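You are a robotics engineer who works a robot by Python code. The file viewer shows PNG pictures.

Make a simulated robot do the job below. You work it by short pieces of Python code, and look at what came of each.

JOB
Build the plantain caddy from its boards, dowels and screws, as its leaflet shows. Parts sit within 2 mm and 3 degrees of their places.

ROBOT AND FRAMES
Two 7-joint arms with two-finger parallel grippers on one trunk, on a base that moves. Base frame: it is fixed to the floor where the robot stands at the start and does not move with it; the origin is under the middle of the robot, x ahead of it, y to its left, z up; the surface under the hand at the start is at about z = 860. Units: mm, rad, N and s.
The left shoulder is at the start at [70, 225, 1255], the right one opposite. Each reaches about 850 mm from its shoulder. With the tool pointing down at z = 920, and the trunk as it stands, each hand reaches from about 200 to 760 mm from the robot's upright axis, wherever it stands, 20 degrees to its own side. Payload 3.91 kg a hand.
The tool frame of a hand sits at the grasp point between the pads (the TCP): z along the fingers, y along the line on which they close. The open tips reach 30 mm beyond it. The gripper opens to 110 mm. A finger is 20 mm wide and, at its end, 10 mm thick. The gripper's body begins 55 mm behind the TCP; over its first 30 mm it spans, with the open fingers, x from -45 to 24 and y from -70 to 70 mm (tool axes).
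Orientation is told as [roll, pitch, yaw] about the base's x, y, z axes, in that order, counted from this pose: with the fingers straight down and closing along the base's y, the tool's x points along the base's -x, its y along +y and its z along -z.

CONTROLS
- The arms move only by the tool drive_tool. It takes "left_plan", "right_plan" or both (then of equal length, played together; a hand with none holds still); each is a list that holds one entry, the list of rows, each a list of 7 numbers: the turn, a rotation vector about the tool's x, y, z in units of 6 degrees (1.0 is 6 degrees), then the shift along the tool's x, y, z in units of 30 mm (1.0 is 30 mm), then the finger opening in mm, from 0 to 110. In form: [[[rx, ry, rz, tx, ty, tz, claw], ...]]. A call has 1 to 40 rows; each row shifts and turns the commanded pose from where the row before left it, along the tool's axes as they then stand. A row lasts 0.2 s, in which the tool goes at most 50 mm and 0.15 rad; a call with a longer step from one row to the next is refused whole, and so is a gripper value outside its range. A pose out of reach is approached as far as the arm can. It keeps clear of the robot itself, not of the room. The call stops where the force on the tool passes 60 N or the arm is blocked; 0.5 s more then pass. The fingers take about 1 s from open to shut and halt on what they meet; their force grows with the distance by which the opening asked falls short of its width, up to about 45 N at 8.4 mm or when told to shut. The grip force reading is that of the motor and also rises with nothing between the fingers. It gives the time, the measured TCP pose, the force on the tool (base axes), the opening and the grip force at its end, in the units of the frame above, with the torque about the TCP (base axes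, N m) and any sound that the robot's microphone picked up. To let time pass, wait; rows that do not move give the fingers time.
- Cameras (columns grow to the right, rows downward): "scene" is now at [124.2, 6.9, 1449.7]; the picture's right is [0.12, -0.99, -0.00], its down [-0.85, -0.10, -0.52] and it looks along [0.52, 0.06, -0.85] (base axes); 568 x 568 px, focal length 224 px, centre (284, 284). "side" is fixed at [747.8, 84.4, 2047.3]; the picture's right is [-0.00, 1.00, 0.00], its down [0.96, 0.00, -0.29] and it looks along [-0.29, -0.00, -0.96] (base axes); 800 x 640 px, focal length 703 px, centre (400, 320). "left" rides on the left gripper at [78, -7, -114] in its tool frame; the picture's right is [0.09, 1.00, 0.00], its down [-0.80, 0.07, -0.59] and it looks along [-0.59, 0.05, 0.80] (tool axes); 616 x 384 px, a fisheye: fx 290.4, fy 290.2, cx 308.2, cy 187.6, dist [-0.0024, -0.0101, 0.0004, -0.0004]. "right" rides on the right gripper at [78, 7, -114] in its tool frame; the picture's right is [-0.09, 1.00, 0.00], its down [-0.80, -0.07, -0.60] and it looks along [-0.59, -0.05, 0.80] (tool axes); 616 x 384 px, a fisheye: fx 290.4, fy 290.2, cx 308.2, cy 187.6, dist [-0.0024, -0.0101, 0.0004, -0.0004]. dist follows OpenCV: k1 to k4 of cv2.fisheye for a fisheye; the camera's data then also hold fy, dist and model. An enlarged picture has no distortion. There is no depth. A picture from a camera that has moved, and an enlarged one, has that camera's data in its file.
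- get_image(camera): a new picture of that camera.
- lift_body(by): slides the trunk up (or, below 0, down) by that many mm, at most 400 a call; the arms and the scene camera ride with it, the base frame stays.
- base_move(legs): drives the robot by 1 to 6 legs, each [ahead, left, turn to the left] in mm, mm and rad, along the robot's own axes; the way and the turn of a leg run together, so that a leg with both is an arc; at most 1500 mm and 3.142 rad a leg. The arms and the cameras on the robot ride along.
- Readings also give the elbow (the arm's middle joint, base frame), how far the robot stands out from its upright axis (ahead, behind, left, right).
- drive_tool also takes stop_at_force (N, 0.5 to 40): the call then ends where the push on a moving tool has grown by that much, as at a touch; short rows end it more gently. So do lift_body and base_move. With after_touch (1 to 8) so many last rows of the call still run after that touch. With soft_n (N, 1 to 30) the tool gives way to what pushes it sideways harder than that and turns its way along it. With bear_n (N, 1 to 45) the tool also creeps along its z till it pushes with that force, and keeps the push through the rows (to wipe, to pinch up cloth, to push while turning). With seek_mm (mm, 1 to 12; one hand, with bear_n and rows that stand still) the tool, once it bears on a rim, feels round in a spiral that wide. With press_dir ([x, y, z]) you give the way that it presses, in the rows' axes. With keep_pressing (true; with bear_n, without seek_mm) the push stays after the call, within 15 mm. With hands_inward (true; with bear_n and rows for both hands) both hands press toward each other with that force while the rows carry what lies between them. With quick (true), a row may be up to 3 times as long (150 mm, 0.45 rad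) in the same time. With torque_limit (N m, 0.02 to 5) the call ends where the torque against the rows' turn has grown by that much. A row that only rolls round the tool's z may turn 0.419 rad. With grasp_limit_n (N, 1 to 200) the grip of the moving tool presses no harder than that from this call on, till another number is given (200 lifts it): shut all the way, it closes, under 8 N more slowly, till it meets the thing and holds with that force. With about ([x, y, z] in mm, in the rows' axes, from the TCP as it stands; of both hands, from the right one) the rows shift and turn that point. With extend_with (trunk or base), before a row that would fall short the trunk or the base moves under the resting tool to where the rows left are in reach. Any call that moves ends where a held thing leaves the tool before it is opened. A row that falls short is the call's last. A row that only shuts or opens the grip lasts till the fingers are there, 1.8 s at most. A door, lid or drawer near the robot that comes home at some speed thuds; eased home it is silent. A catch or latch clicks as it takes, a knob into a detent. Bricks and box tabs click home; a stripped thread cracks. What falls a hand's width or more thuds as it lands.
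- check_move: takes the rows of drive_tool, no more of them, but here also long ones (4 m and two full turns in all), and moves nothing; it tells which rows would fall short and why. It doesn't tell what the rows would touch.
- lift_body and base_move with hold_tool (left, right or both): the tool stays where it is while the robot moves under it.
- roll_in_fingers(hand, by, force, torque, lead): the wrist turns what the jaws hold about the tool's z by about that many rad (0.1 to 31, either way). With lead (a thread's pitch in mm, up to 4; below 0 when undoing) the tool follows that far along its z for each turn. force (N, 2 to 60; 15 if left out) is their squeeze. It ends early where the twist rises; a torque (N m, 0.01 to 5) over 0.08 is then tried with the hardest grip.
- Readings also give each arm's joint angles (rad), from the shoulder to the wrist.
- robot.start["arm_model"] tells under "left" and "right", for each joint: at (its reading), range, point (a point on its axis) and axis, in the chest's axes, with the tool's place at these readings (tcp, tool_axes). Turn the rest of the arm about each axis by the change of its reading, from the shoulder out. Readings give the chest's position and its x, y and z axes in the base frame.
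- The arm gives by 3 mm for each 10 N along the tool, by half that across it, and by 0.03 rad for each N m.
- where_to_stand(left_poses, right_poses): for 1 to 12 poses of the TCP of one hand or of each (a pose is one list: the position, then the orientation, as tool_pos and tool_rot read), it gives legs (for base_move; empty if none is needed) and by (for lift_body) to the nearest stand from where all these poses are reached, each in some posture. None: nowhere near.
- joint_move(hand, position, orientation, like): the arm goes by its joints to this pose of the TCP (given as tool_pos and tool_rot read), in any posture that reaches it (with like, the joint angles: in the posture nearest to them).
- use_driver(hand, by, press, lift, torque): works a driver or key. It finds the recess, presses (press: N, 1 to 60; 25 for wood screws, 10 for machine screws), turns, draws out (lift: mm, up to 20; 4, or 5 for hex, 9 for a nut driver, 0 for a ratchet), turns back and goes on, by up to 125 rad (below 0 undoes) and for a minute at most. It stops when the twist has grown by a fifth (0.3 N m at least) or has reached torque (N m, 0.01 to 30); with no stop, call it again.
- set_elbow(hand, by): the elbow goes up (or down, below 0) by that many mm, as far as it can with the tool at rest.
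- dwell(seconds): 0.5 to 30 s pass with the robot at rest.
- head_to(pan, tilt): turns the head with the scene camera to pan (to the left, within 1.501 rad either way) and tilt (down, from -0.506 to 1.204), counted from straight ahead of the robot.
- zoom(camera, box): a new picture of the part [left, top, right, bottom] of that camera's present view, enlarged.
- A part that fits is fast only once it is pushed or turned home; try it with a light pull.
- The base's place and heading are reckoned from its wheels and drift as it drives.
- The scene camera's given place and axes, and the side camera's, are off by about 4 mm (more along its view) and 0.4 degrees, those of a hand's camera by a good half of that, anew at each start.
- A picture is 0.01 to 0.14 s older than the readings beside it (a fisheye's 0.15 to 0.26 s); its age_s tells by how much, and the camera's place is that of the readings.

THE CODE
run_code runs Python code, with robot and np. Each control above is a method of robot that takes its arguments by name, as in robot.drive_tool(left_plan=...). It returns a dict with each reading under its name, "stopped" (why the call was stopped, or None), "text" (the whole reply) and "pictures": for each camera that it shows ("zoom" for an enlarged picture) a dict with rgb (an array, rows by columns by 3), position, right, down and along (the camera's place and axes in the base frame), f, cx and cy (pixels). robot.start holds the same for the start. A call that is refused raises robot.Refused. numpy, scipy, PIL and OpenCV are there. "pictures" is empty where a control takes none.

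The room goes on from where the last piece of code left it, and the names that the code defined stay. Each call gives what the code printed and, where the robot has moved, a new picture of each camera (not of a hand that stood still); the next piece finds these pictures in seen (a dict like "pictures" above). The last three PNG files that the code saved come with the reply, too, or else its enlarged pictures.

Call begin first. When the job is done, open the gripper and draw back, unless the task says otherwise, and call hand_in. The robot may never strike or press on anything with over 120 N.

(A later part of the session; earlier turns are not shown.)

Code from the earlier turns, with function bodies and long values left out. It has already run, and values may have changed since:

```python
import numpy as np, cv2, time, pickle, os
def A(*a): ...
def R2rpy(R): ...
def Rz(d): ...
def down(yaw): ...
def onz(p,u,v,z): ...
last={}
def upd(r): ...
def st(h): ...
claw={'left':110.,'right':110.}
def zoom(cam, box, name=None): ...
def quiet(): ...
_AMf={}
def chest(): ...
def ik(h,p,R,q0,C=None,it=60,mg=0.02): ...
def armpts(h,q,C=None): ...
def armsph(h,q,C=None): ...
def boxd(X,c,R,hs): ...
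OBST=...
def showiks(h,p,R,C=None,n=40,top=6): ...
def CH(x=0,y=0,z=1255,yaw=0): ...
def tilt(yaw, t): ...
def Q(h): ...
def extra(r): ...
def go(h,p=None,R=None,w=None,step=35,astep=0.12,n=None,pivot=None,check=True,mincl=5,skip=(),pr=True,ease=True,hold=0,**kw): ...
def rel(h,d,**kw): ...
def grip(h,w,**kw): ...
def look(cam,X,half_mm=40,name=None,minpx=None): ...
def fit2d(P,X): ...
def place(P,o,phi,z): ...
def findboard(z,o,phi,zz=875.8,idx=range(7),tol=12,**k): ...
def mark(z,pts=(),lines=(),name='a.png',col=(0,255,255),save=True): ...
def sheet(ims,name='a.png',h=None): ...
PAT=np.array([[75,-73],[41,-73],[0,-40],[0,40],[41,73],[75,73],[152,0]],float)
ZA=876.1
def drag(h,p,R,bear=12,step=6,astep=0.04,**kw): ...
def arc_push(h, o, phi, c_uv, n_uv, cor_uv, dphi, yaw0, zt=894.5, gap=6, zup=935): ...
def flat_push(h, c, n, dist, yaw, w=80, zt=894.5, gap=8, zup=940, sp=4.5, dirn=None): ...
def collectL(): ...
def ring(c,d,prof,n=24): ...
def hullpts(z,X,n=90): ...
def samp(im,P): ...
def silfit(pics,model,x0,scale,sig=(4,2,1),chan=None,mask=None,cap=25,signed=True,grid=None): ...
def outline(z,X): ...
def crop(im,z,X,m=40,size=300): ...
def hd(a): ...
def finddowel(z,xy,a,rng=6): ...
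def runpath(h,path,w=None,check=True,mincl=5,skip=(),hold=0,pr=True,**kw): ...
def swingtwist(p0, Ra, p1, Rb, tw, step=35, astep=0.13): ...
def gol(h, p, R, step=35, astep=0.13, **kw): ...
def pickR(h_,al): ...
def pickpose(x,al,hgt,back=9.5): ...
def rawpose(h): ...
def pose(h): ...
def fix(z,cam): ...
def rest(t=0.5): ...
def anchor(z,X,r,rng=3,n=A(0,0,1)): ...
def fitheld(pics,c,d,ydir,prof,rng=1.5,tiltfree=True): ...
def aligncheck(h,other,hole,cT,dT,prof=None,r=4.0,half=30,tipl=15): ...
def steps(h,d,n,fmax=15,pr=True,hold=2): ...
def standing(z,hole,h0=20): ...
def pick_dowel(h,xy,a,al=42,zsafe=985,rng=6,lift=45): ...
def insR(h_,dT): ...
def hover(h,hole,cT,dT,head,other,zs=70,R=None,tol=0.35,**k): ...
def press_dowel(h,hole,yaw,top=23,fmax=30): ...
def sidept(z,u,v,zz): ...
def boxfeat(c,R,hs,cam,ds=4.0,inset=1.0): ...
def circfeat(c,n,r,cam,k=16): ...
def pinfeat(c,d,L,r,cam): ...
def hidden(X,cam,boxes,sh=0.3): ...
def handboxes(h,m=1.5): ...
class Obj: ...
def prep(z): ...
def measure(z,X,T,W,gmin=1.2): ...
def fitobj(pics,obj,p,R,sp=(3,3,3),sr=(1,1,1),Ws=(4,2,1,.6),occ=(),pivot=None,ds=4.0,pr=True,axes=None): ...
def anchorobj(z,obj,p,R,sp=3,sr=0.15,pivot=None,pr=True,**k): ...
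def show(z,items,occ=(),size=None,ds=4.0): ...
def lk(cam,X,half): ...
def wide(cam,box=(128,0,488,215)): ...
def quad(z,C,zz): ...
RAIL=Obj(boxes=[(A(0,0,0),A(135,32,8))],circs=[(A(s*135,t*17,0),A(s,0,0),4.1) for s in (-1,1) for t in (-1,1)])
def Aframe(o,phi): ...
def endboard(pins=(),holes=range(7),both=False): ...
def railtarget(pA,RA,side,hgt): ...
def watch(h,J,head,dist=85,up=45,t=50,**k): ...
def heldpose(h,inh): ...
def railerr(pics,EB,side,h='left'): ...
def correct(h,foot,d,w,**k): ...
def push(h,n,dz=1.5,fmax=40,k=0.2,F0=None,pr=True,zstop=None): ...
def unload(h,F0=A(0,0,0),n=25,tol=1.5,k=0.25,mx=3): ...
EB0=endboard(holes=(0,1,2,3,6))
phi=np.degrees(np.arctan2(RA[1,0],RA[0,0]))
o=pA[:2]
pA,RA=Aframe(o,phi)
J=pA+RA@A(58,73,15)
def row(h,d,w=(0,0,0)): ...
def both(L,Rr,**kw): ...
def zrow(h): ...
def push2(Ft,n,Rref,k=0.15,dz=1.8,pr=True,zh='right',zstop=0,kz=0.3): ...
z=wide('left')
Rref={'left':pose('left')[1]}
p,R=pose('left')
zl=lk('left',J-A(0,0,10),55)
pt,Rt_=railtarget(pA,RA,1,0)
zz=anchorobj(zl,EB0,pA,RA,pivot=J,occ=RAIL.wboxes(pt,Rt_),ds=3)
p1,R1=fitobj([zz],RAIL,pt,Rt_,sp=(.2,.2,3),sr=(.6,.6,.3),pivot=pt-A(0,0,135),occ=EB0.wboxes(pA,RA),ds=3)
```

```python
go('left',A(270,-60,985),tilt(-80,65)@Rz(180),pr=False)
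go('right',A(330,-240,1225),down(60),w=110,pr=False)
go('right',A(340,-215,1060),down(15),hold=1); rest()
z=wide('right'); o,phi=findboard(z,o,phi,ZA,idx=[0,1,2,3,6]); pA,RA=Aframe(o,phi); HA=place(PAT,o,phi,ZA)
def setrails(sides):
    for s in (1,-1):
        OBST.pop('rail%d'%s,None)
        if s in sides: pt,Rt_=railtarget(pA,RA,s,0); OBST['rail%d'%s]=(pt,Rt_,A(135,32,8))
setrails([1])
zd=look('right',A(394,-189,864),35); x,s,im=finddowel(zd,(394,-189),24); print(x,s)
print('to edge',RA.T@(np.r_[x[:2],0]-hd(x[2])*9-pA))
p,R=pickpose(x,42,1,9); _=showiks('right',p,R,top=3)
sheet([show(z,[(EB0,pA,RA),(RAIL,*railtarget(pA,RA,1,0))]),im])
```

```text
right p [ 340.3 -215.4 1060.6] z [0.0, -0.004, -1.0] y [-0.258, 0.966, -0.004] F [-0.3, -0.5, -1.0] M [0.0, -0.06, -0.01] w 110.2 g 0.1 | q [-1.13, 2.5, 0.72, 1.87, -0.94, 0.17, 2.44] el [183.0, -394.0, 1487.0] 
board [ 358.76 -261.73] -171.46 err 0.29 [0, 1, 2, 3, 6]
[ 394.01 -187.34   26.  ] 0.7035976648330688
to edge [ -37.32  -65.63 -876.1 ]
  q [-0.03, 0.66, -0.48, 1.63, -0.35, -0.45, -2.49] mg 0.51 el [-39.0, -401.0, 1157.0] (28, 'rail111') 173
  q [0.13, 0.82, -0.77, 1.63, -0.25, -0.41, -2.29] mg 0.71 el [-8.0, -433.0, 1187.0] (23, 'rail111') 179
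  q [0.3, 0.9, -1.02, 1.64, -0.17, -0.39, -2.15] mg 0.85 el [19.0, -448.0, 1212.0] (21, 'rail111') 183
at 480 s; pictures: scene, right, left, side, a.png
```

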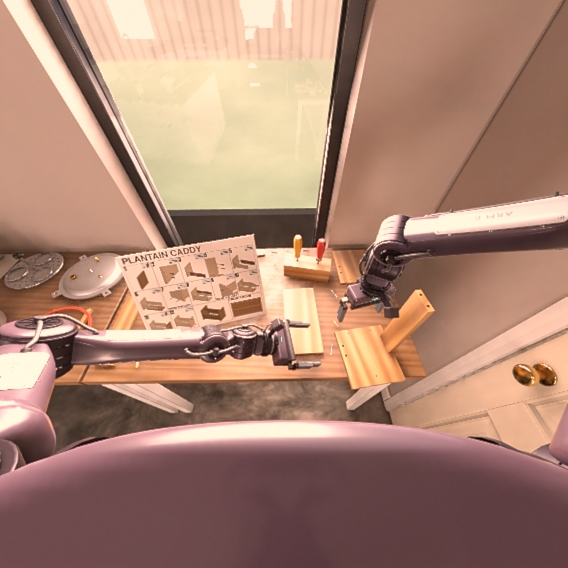

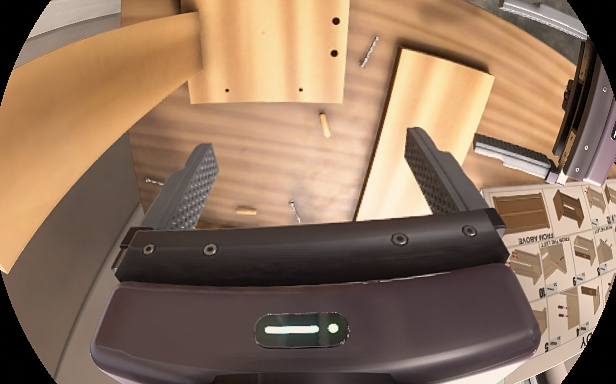

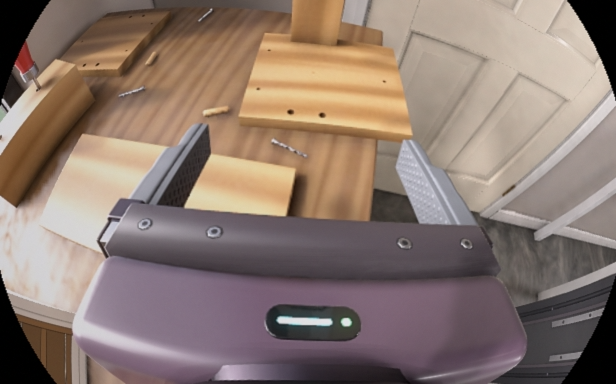

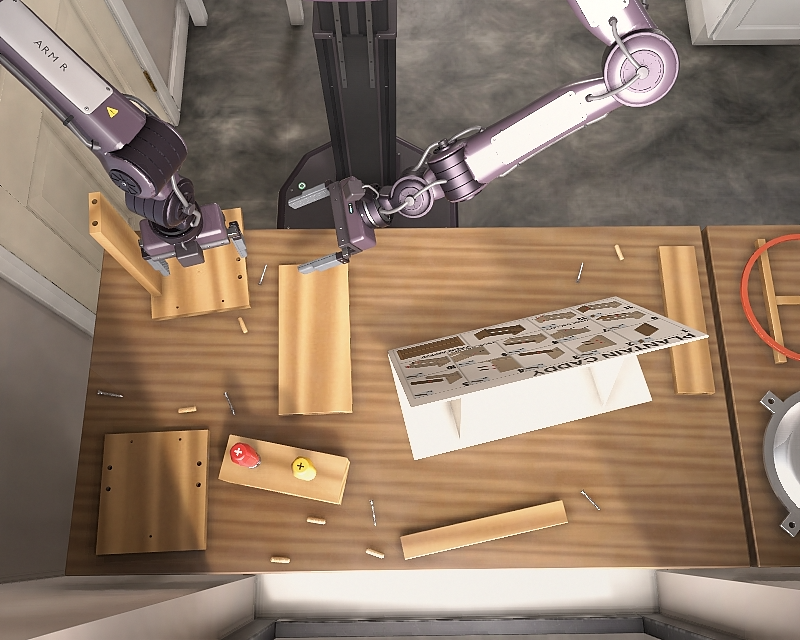

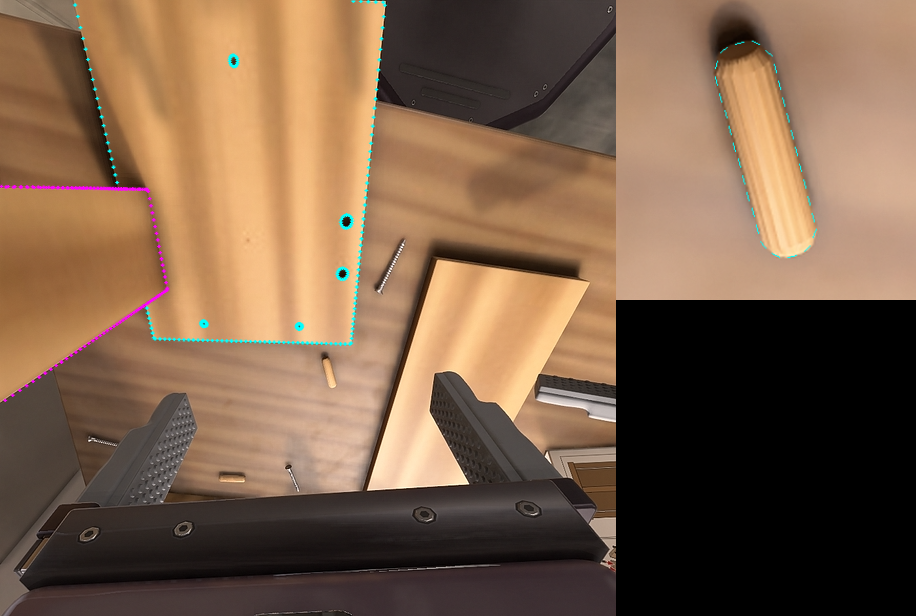

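```python
lib14 = r'''
HELD={'left':[],'right':[]}
def fullsph(h,q,C=None):
    S=armsph(h,q,C); pts,P,R=armpts(h,q,C); w=claw[h]/2+8
    E=[np.r_[P+R@A(0,s*w,z),14] for s in (-1,1) for z in (20,-10,-40)]+[np.r_[P+R@np.array(c),r] for c,r in HELD[h]]
    return np.vstack([S,E])
def clear2(h,q,oth):
    S=fullsph(h,q); best=(1e9,'')
    for k,(c,R,hs) in OBST.items():
        d=boxd(S[:,:3],c,R,hs)-S[:,3]; i=d.argmin()
        if d[i]<best[0]: best=(float(d[i]),k+str(i))
    d=(np.linalg.norm(S[4:,None,:3]-oth[None,:,:3],axis=2)-S[4:,None,3]-oth[None,:,3]).min()
    if d<best[0]: best=(float(d),'arm')
    c,Rc=chest(); T=S[4:]
    d=min((boxd(T[:,:3],c+Rc@A(55,0,-45),Rc,A(135,150,130))-T[:,3]).min(),(boxd(T[:,:3],c+Rc@A(-60,0,-500),Rc,A(90,80,500))-T[:,3]).min())+15
    if d<best[0]: best=(float(d),'self')
    return best
def segcl(h,a,b,oth):
    n=max(3,int(np.abs(b-a).max()/0.12)); return min(clear2(h,a+(b-a)*t,oth) for t in np.linspace(0,1,n))
def plan(h,qg,want=45,tries=150,seed=0):
    o_='left' if h=='right' else 'right'; oth=fullsph(o_,Q(o_)); q0=Q(h); rng=np.random.default_rng(seed); m=_AMf[h]
    cap=min(want,clear2(h,q0,oth)[0]-1,clear2(h,qg,oth)[0]-1)
    best=(segcl(h,q0,qg,oth),[qg])
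    for k in range(tries):
        if best[0][0]>=cap: break
        if k%2==0 or len(best[1])==1: V=[np.clip(q0+(qg-q0)*rng.uniform(.2,.8)+rng.normal(0,.35,7),m['lo']+.08,m['hi']-.08)]
        else: V=[np.clip(v+rng.normal(0,.15,7),m['lo']+.08,m['hi']-.08) for v in best[1][:-1]]
        if min(clear2(h,v,oth)[0] for v in V)<=best[0][0]: continue
        P=[q0]+V+[qg]; c=min(segcl(h,P[i],P[i+1],oth) for i in range(len(P)-1))
        if c[0]>best[0][0]: best=(c,P[1:])
    print('plan clearance %.0f %s'%best[0],'cap %.0f'%cap,'vias',len(best[1])-1); return best
def runplan(h,P,seg=0.7,final=None):
    a=Q(h)
    for j,b in enumerate(P):
        n=int(np.ceil(np.abs(b-a)[:6].max()/seg))
        for k in range(1,n+1):
            q=a+(b-a)*k/n; _,p,R=armpts(h,q)
            if final is not None and j==len(P)-1 and k==n: p,R=final
            r=robot.joint_move(hand=h,position=[float(x) for x in p],orientation=[float(x) for x in R2rpy(R)],like=[float(x) for x in q]); upd(r); extra(r)
            d=np.abs(Q(h)-q).max()
            if r['stopped'] or d>0.5: st(h); raise RuntimeError('off plan %.2f'%d)
        a=b
    st(h)
def jgo(h,p,R,like,mincl=25,**k):
    p=np.array(p,float); q,ok=ik(h,p,R,np.array(like,float),mg=0.05); assert ok
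    c,P=plan(h,q,**k); assert c[0]>=mincl,c
    runplan(h,P,final=(p,R))
'''
open('lib14.py','w').write(lib14); exec(lib14)
go('left',A(260,40,1000),tilt(-80,65)@Rz(180),pr=False)
grip('right',30)
p,R=pickpose(x,42,25,9); p=p+A(0,25,60)
L=showiks('right',p,R,top=3)
q,ok=ik('right',p,R,A(0,0.7,-0.5,1.8,-0.4,-0.5,-2.4)); print(q,ok); t0=time.time(); c,P=plan('right',q); print(P,time.time()-t0); quiet()
```

```text
q [0.05, 0.79, -0.52, 1.88, -0.48, -0.62, -2.22] mg 0.63 el [-22.0, -430.0, 1182.0] (28, 'rail111') 152
  q [0.27, 0.96, -0.84, 1.88, -0.38, -0.57, -2.04] mg 0.63 el [13.0, -459.0, 1224.0] (25, 'rail111') 157
  q [0.45, 1.02, -1.06, 1.89, -0.32, -0.54, -1.94] mg 0.63 el [33.0, -469.0, 1248.0] (24, 'rail111') 160
[ 0.01  0.74 -0.45  1.88 -0.51 -0.64 -2.28] True
plan clearance 27 self cap 28 vias 1
[array([-1.07,  1.6 ,  0.44,  2.43, -1.01,  0.88, -0.21]), array([ 0.01,  0.74, -0.45,  1.88, -0.51, -0.64, -2.28])] 10.072911739349365
at 483 s; pictures: scene, right, left, side, q.png
```

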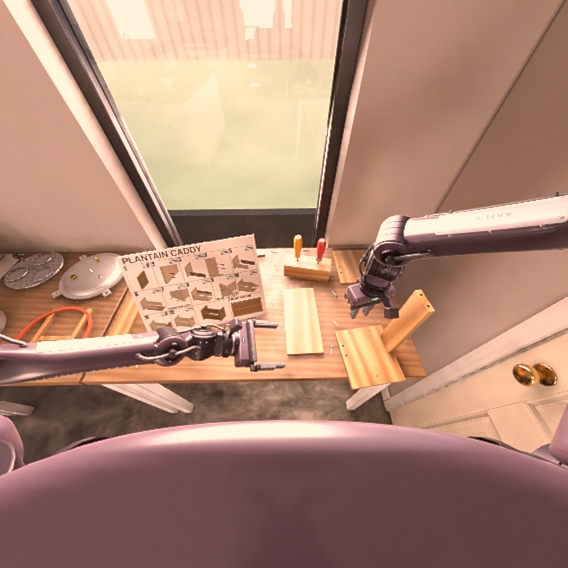

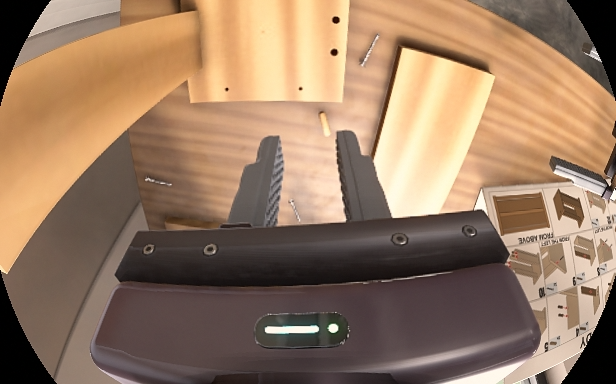

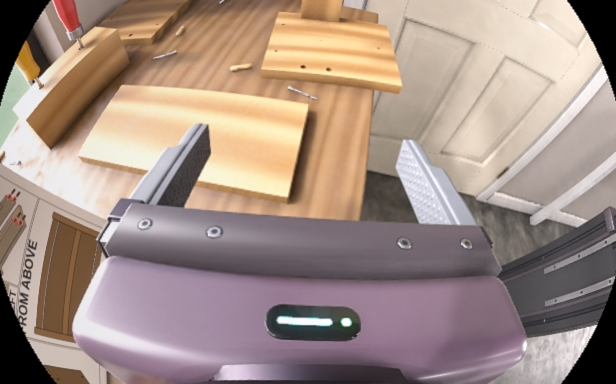

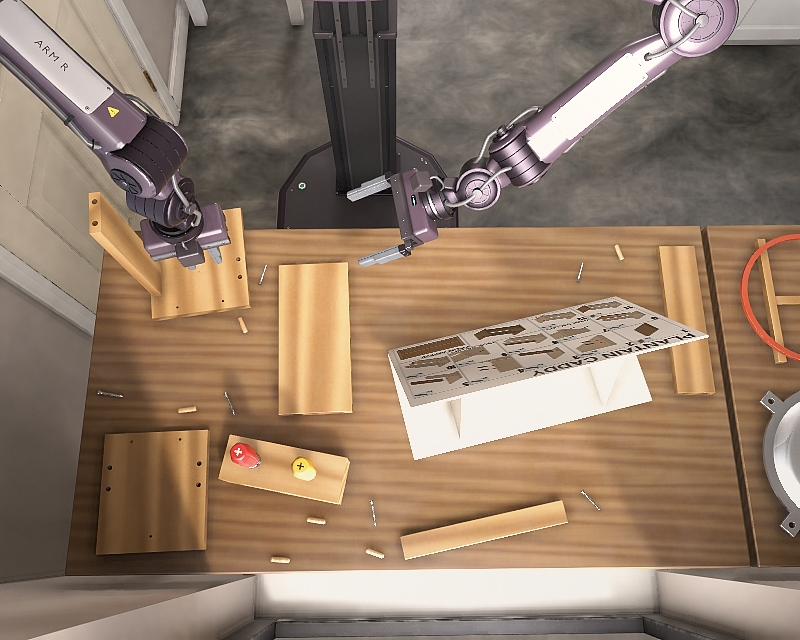

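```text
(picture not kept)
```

```python
go('left',A(250,140,1010),tilt(-70,60)@Rz(180),pr=False)
go('right',A(300,-150,1080),down(40),pr=False)
R=pickR(15,42); p=A(250,-150,1010)
jgo('right',p,R,[0,0.7,-0.5,2.1,-0.4,-0.7,-2.4],mincl=40,want=55,tries=300)
```

```text
plan clearance 61 self cap 55 vias 1
right p [ 250.5 -151.5 1009.3] z [0.648, 0.171, -0.742] y [0.258, -0.966, 0.002] F [-0.1, 0.5, -0.1] M [0.01, 0.02, 0.0] w 30.0 g 0.1 | q [-0.39, 0.89, -0.58, 2.32, 0.17, -0.88, -2.49] el [-109.0, -453.0, 1210.0]
at 497 s; pictures: scene, right, left, side
```

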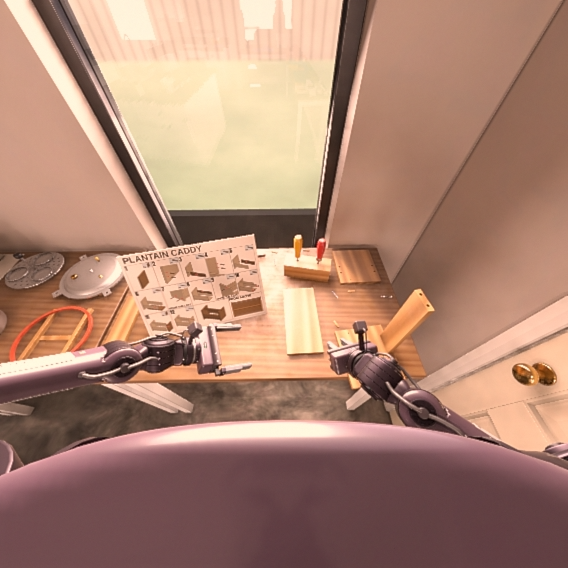

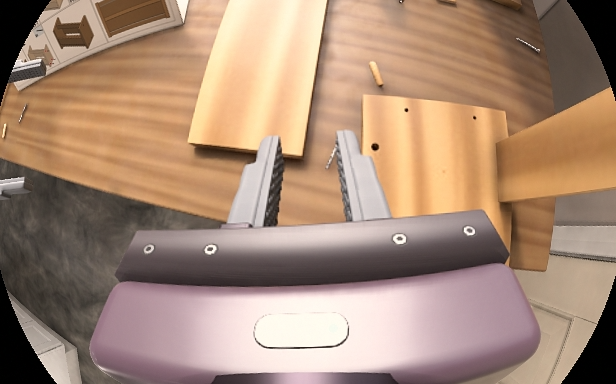

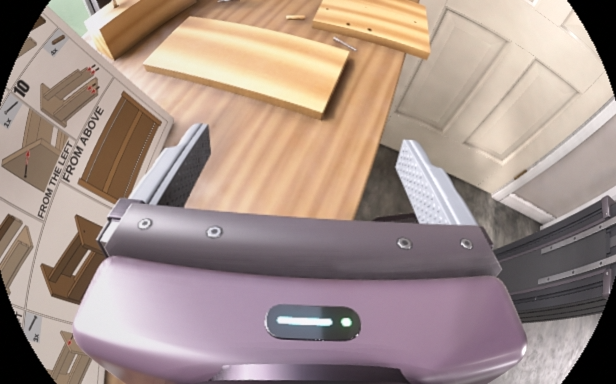

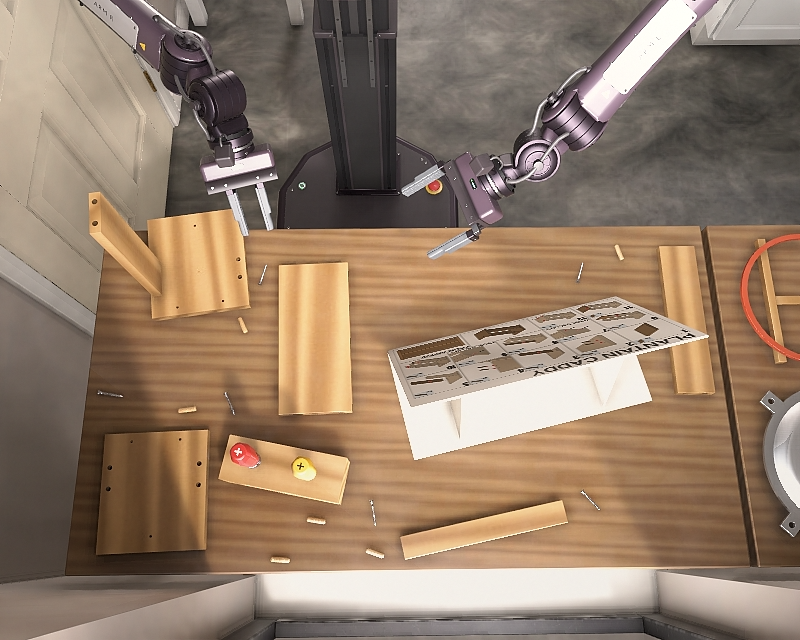

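```python
cT,dT,ims=pick_dowel('right',x[:2],x[2],zsafe=965,rng=3)
go('right',A(250,-150,1010),pickR(15,42),pr=False)
gol('right',A(250,-150,1010),insR(12,dT))
hole=HA[1]
go('left',A(315,-45,955),tilt(-88,70)@Rz(180),pr=False)
e,d,ims2=hover('right',hole,cT,dT,12,['left'])
sheet(ims+ims2,h=330)
```

```text
dowel [ 393.1  -187.62   26.  ] 0.81
  >> stopped in row 12 (right hand): the force on the tool changed by as much as was asked; the commanded pose now lies on the row's line, as far along as the tool got
in hand [-1.51  1.18 33.33] [ 0.74 -0.01  0.67] 0.43
right p [ 375.1 -195.8  934.6] z [0.606, 0.286, -0.742] y [0.431, -0.903, 0.004] F [-0.7, -0.2, -0.6] M [0.0, 0.03, 0.02] w 6.3 g 44.4 | q [-0.03, 0.76, -0.47, 1.78, -0.41, -0.53, -2.35] el [-40.0, -426.0, 1174.0] 
right p [ 249.5 -150.1 1009.7] z [0.727, 0.158, -0.668] y [-0.214, 0.977, -0.001] F [0.2, 0.0, -0.4] M [0.02, 0.01, 0.03] w 6.3 g 45.1 | q [-0.8, -0.15, -0.08, 2.31, -0.12, -0.7, -0.23] el [-248.0, -177.0, 1176.0] 
tip-hole [-1.    1.69  7.69] lean deg [-0.14 -0.06] score 0.65
tip-hole [ 0.11 -0.33  4.04] lean deg [0.39 0.05] score 0.69
tip-hole [ 0.12 -0.45  3.91] lean deg [0.45 0.07] score 0.68
tip-hole [ 0.07 -0.2   4.07] lean deg [0.39 0.06] score 0.68
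at 525 s; pictures: scene, right, left, side, a.png
```

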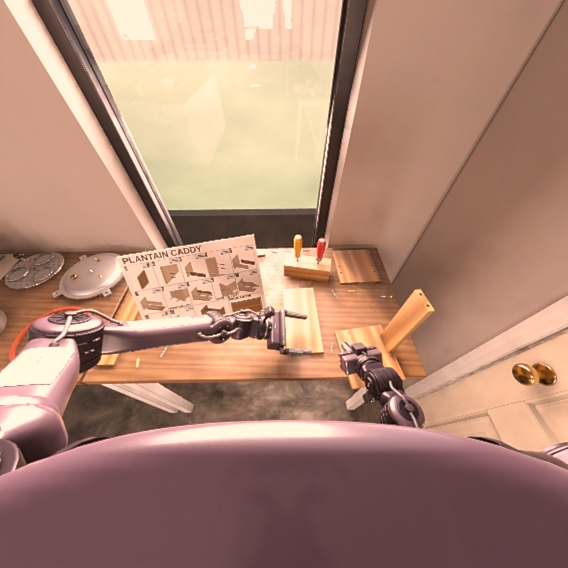

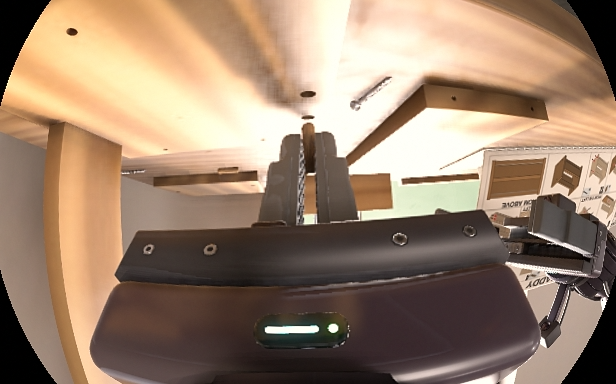

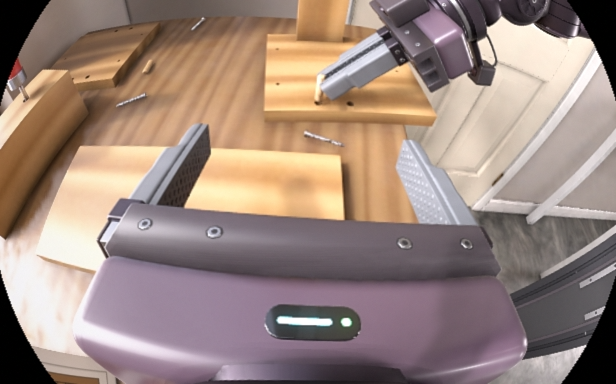

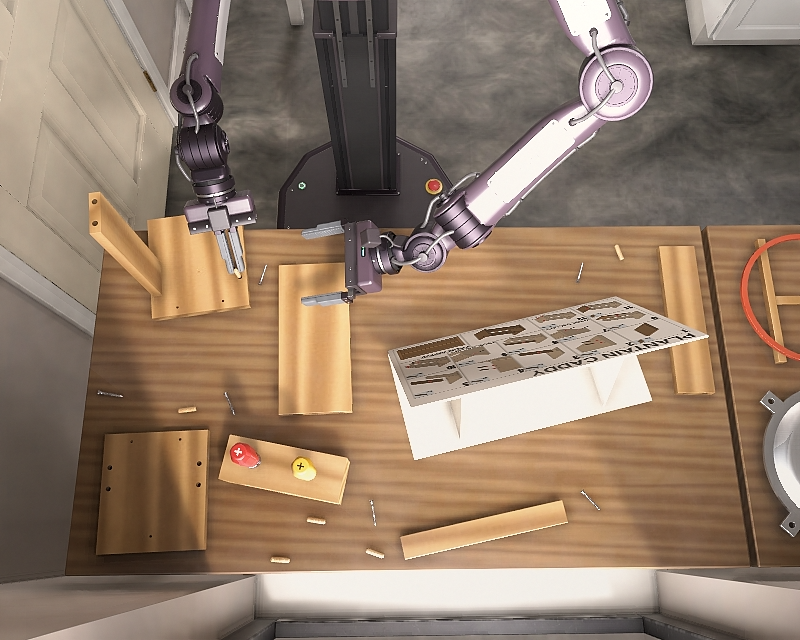

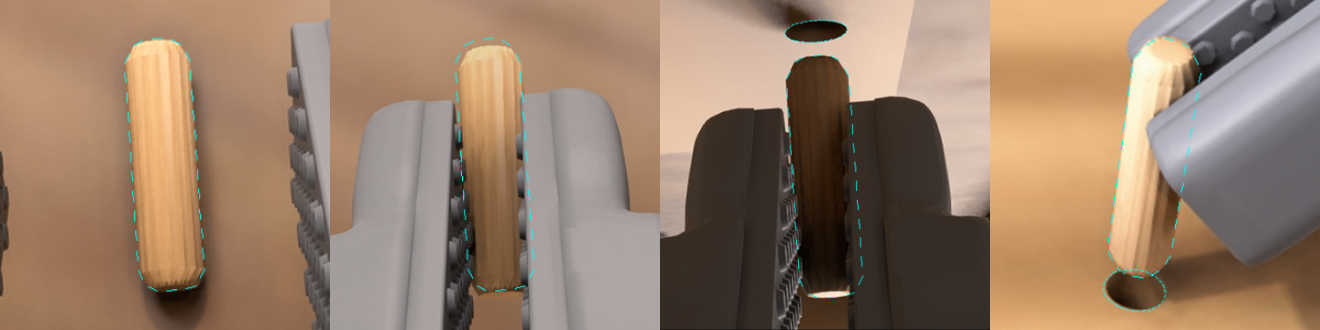

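```python
steps('right',[0,0,-1.6],7,fmax=11)
press_dowel('right',hole,12)
rest(); zl=look('left',(HA[0]+HA[1])/2+A(0,0,8),40)
go('right',A(215,-215,960),tilt(15,45),w=110)
s2=zoom('side',[560,225,720,300])
sheet([zl,s2],h=375)
print(onz(s2,285,100,864),onz(s2,305,170,864))
```

```text
0 [ 283.  -202.2  913.6] [ 0.7 -0.3  0.2] [0.03, 0.01, 0.01] 6.3
1 [ 281.7 -201.3  913. ] [-0.3  0.6 -1. ] [0.01, -0.02, -0.01] 6.3
2 [ 282.9 -201.4  910.4] [ 0.2 -0.3  0.4] [-0.01, -0.01, -0.03] 6.3
3 [ 282.1 -202.1  909.6] [-0.4  0.  -0.4] [-0.04, 0.02, -0.01] 6.3
4 [ 282.1 -202.1  909.6] [-0.4 -0.8  1.8] [0.01, -0.04, -0.03] 6.3
5 [ 282.7 -202.2  907.9] [-0.4 -1.7  3.3] [-0.01, -0.05, -0.02] 6.3
6 [ 282.5 -201.8  907.2] [ 0.5 -0.5  5.9] [-0.03, -0.13, 0.01] 6.3
press [(np.float64(25.7), 1.7), (np.float64(25.6), 3.8), (np.float64(24.3), 8.9), (np.float64(23.3), 10.5), (np.float64(22.8), 12.2), (np.float64(22.8), 14.9), (np.float64(20.6), 17.8), (np.float64(20.2), 18.5), (np.float64(17.6), 22.0), (np.float64(17.5), 25.3), (np.float64(17.4), 29.7)]
right p [ 213.6 -215.5  959.5] z [0.684, 0.177, -0.707] y [-0.255, 0.967, -0.006] F [-0.2, 0.2, 0.0] M [0.0, 0.0, 0.01] w 109.9 g 0.1 | q [0.56, 1.3, -1.87, 2.21, 0.64, -0.63, 0.96] el [-4.0, -509.0, 1311.0] 
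[189.29 481.94 864.  ] [217.3  486.85 864.  ]
at 551 s; pictures: scene, right, side, a.png
```

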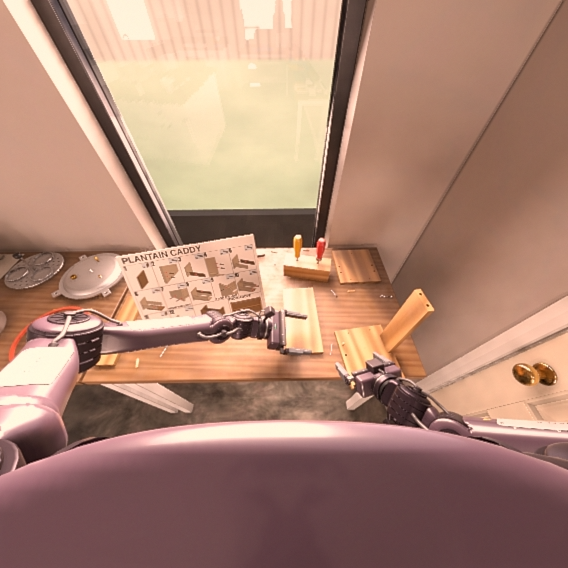

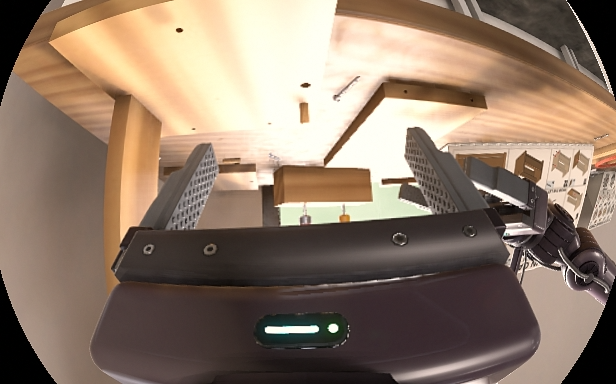

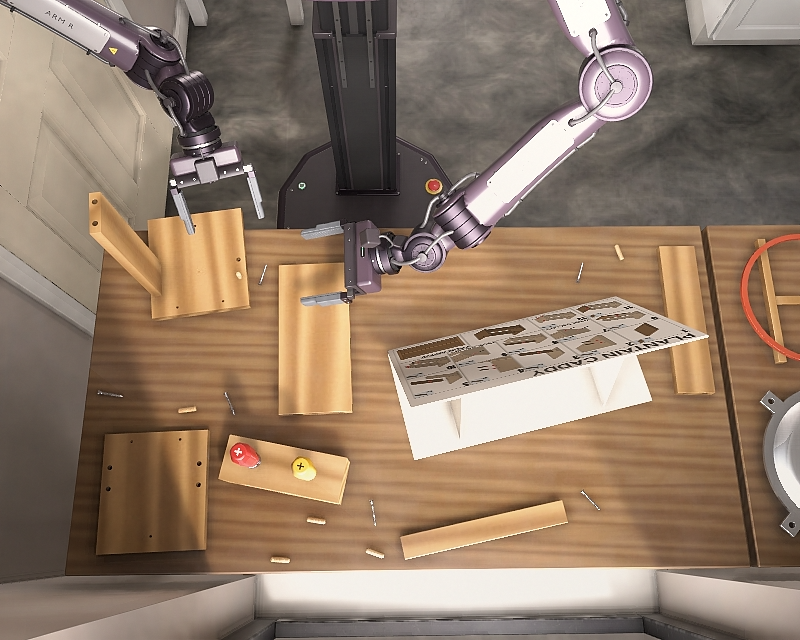

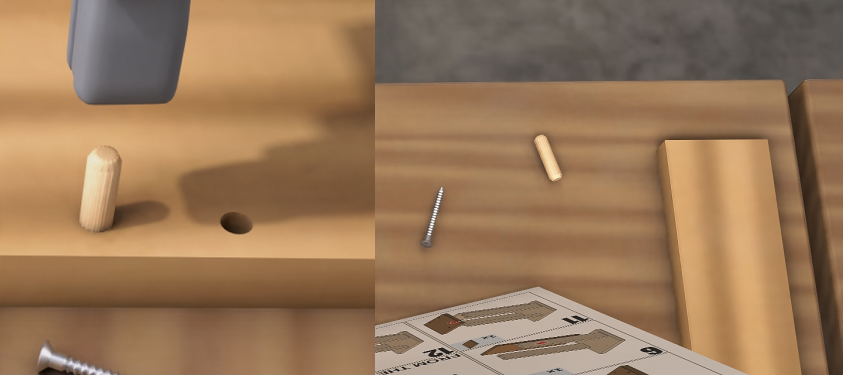

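```python
a=onz(s2,282,232,864); b=onz(s2,311,307,864); c=(a+b)/2+A(-3,4,0); an=np.degrees(np.arctan2(*(b-a)[1::-1])); print(c,an)
go('left',A(240,150,1010),tilt(-55,55)@Rz(180),pr=False)
go('left',A(220,380,1000),pickR(0,42),pr=False)
cT,dT,ims=pick_dowel('left',c[:2],an,zsafe=965,rng=9)
go('left',A(230,300,1010),pickR(-10,42),pr=False)
gol('left',A(250,80,1020),insR(-60,dT))
hole=HA[0]
go('right',A(180,-225,950),tilt(18,48),pr=False)
e,d,ims2=hover('left',hole,cT,dT,-78,['right'])
sheet(ims+ims2,h=330)
```

```text
[253.52 484.3  864.  ] 15.218509010647278
dowel [252.38 487.89  16.55] 0.90
  >> stopped in row 11 (left hand): the force on the tool changed by as much as was asked; the commanded pose now lies on the row's line, as far along as the tool got
in hand [-0.92 -0.77 33.48] [0.75 0.   0.67] 0.40
left p [231.8 481.6 934.1] z [0.639, 0.19, -0.745] y [0.287, -0.958, 0.002] F [0.1, -0.4, -0.5] M [-0.02, -0.05, -0.02] w 6.0 g 44.8 | q [0.68, 1.62, -1.85, 1.9, 0.34, -0.46, -1.46] el [-54.0, 525.0, 1391.0] 
left p [ 250.6   79.2 1019.4] z [0.374, -0.645, -0.667] y [0.864, 0.503, -0.001] F [0.1, -0.3, -0.4] M [0.0, -0.03, 0.01] w 6.0 g 44.8 | q [0.81, 1.19, -1.59, 2.21, -0.22, -0.29, 0.97] el [44.0, 494.0, 1304.0] 
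tip-hole [-1.72  2.09  6.23] lean deg [-0.12 -0.21] score 0.67
tip-hole [0.43 0.25 4.41] lean deg [-0.07 -0.14] score 0.67
tip-hole [0.41 0.09 3.58] lean deg [-0.1  -0.01] score 0.66
tip-hole [0.06 0.08 3.57] lean deg [-0.13  0.17] score 0.69
at 583 s; pictures: scene, right, left, side, a.png
```

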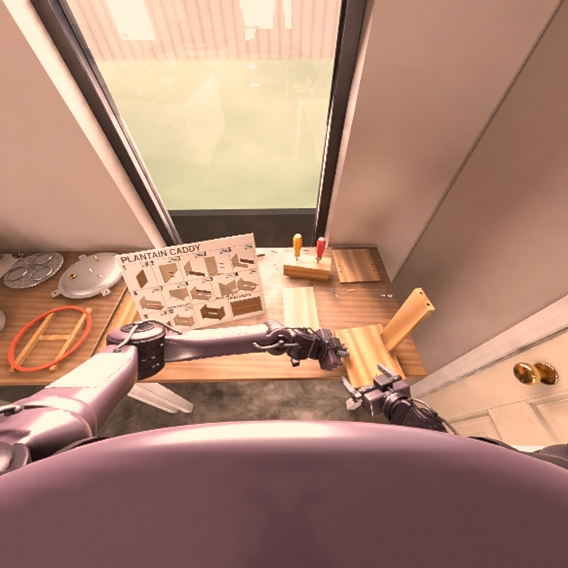

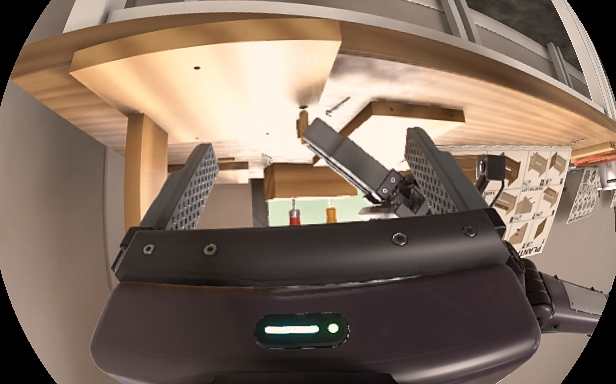

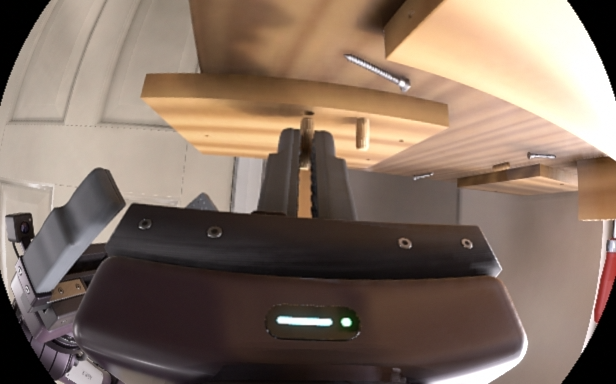

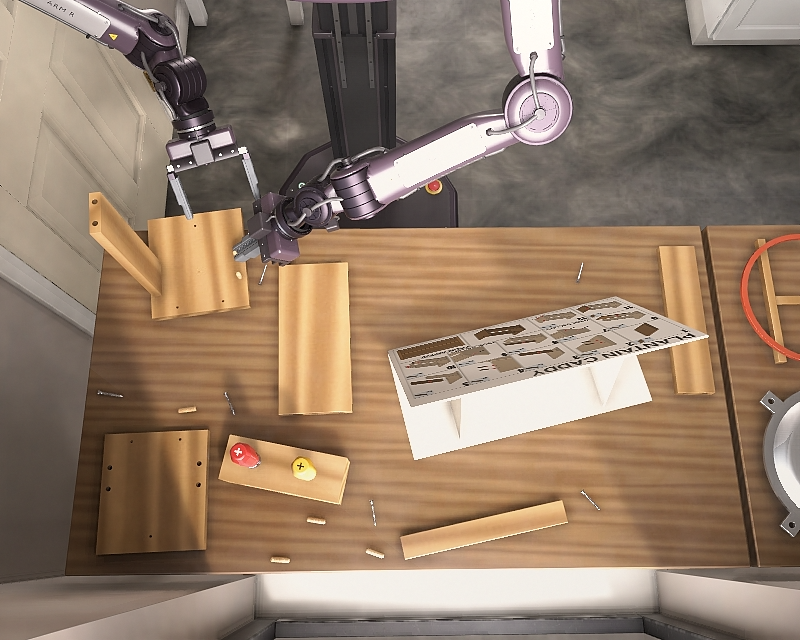

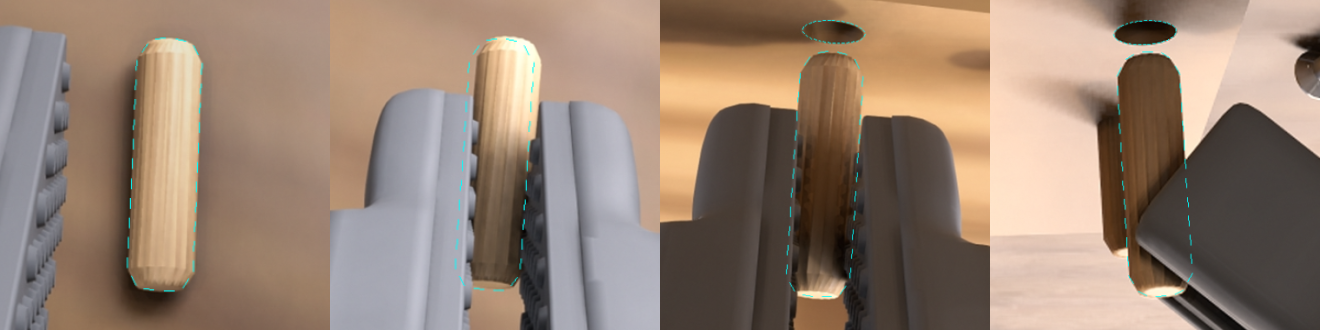

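```python
steps('left',[0,0,-1.6],7,fmax=11)
def release_dowel(h):
    rel(h,[0,0,1.0],pr=False); grip(h,20); p,R=pose(h); rel(h,-R[:,2]*15+A(0,0,25),pr=False)
def press_only(h,hole,yaw,top=24,fmax=30):
    go(h,hole+A(0,0,30+top+25),down(yaw),w=0,pr=False); go(h,hole+A(0,0,30+top+3),down(yaw),step=10,hold=1,pr=False)
    log=[]
    for i in range(22):
        steps(h,[0,0,-1.8],1,pr=False); F=last[h+'_force']; log.append((float(round(last[h+'_tool_pos'][2]-30-hole[2],1)),F[2]))
        if np.linalg.norm(F)>fmax: break
    print('press',log); rel(h,[0,0,30],pr=False,step=15)
release_dowel('left')
go('left',A(280,-20,975),tilt(-80,35),w=110,pr=False)
press_only('right',hole,12)
go('right',A(185,-225,950),tilt(18,48),w=110,hold=1); rest()
zl=lk('left',(HA[0]+HA[1])/2+A(0,0,8),45); EB=endboard((0,1),holes=(0,1,2,3,6))
zz=anchorobj(zl,EB,pA,RA,pivot=HA[0],ds=3)
sheet([show(zz,[(EB,pA,RA)])])
for yw in (0,180): _=showiks('left',A(378,590,892),down(yw),CH(x=-120,z=1340),top=2)
```

```text
0 [ 268.7 -176.4  915.4] [ 0.9 -1.   0.2] [0.01, 0.01, 0.0] 6.0
1 [ 270.2 -175.8  912.7] [0.2 0.6 0.1] [-0.01, 0.0, 0.0] 6.0
2 [ 270.1 -176.7  911.3] [-0.4 -0.1  0.6] [0.01, -0.03, 0.01] 6.0
3 [ 268.8 -176.7  909.7] [ 0.3 -0.6  1.3] [-0.03, 0.05, 0.02] 6.0
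4 [ 269.1 -175.2  908.5] [ 0.5 -0.1  0.9] [-0.02, 0.04, 0.01] 6.0
5 [ 269.1 -175.3  908. ] [-0.7  2.9  3. ] [-0.02, -0.03, 0.01] 6.0
6 [ 268.9 -176.3  907.2] [-1.2  2.3  4.6] [-0.05, 0.0, 0.01] 6.0
press [(24.6, 2.6), (25.6, 5.8), (23.3, 8.1), (22.8, 9.6), (23.2, 13.1), (22.4, 14.5), (20.2, 17.0), (19.5, 20.0), (19.3, 20.9), (18.7, 24.1), (18.7, 28.8), (18.6, 35.3)]
right p [ 185.6 -226.2  948.8] z [0.706, 0.229, -0.67] y [-0.311, 0.95, -0.003] F [-0.9, 1.1, 0.0] M [0.03, 0.03, -0.04] w 109.9 g 0.0 | q [0.44, 1.33, -1.89, 2.19, 0.78, -0.46, 0.85] el [-16.0, -512.0, 1311.0] 
fit n [134] in 0.96 d [ 0.19 -0.67 -0.68] rot [ 0.01 -0.07  0.13] sd [0.06 0.08 0.49] [0.04 0.08 0.04]
  q [0.57, 0.54, 0.56, 0.72, -0.7, -1.45, -0.06] mg 0.56 el [101.0, 390.0, 1138.0] (33, 'leaf16') 177
  q [0.66, 0.39, 0.55, 0.73, 0.65, -1.46, -1.3] mg 0.54 el [132.0, 349.0, 1135.0] (32, 'leaf16') 144
  q [0.67, 0.39, 0.55, 0.72, 0.68, -1.45, 1.81] mg 0.55 el [134.0, 348.0, 1136.0] (32, 'leaf15') 144
  q [0.56, 0.41, 0.57, 0.85, 0.15, -1.52, 2.3] mg 0.48 el [108.0, 354.0, 1119.0] (32, 'leaf15') 147
at 609 s; pictures: scene, right, left, side, a.png
```

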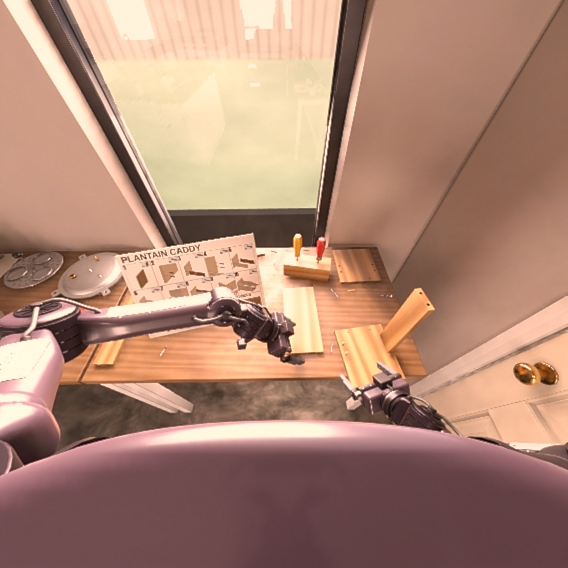

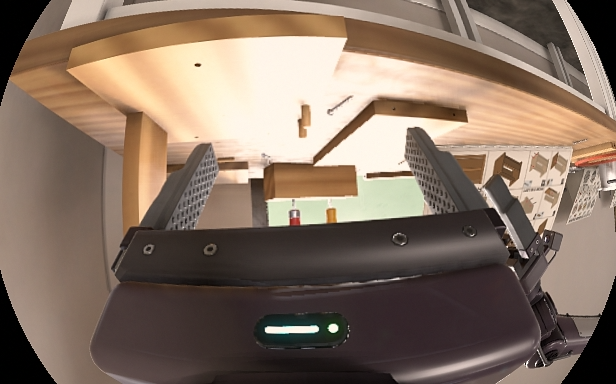

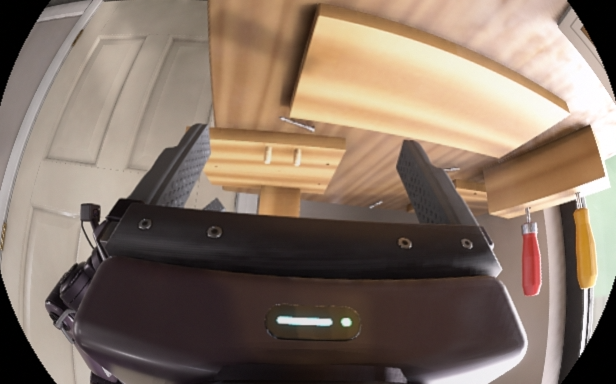

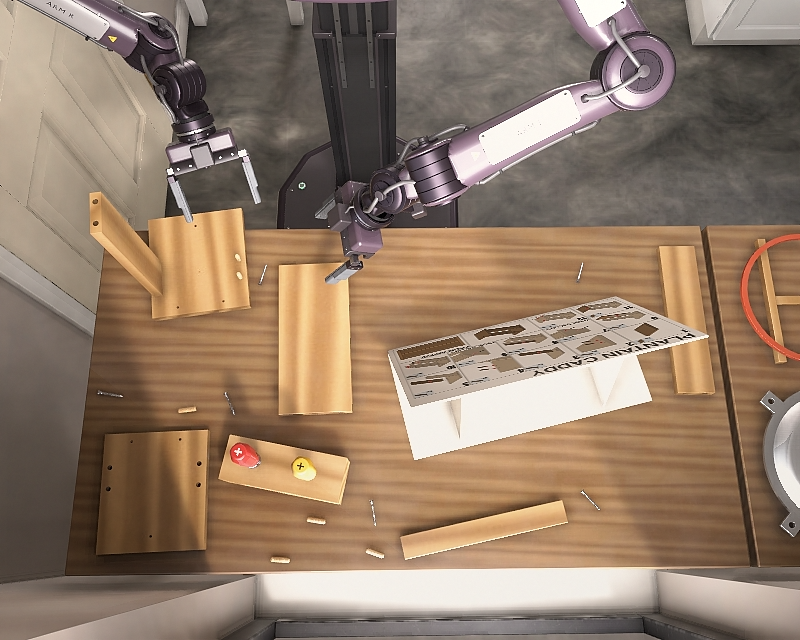

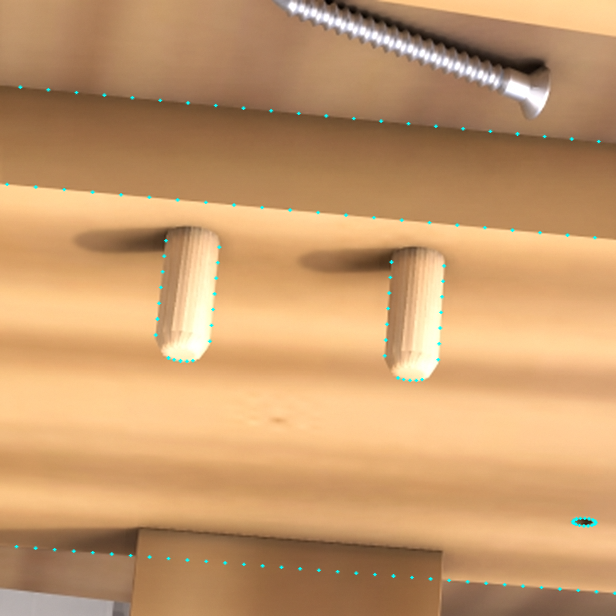

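```python
go('left',A(250,60,1010),tilt(-40,25),pr=False)
rel('right',[-30,0,30],pr=False)
r=upd(robot.base_move(legs=[[0,220,0]])); extra(r); print(last['robot x, y, heading'])
go('left',A(250,590,1010),down(0),pr=False)
go('left',A(350,595,990),down(0),hold=1); rest()
z=wide('left',(100,0,516,215))
pr_,Rr_=fitobj([z],RAIL,A(379,587,868.05),Rz(0.2),sp=(6,6,.3),sr=(.05,.05,1),Ws=(9,5,2,1,.6)); print(pr_,np.degrees(np.arctan2(Rr_[1,0],Rr_[0,0])))
sheet([show(z,[(RAIL,pr_,Rr_)])])
```

```text
[-118.4, 216.9, 0.007]
left p [350.7 595.2 990.1] z [0.0, -0.002, -1.0] y [-0.008, 1.0, -0.002] F [-0.3, 0.4, -0.6] M [0.02, 0.04, 0.02] w 110.2 g 0.0 | q [1.14, 1.09, -1.42, 1.5, -1.32, -0.18, 1.95] el [92.0, 703.0, 1328.0] 
fit n [122] in 1.00 d [ 0.38  4.71 -0.06] rot [-0.    0.02  0.53] sd [0.05 0.03 0.15] [0.05 0.05 0.02]
[379.38 591.71 867.99] 0.7316328989059754
at 619 s; pictures: scene, right, left, side, a.png
```

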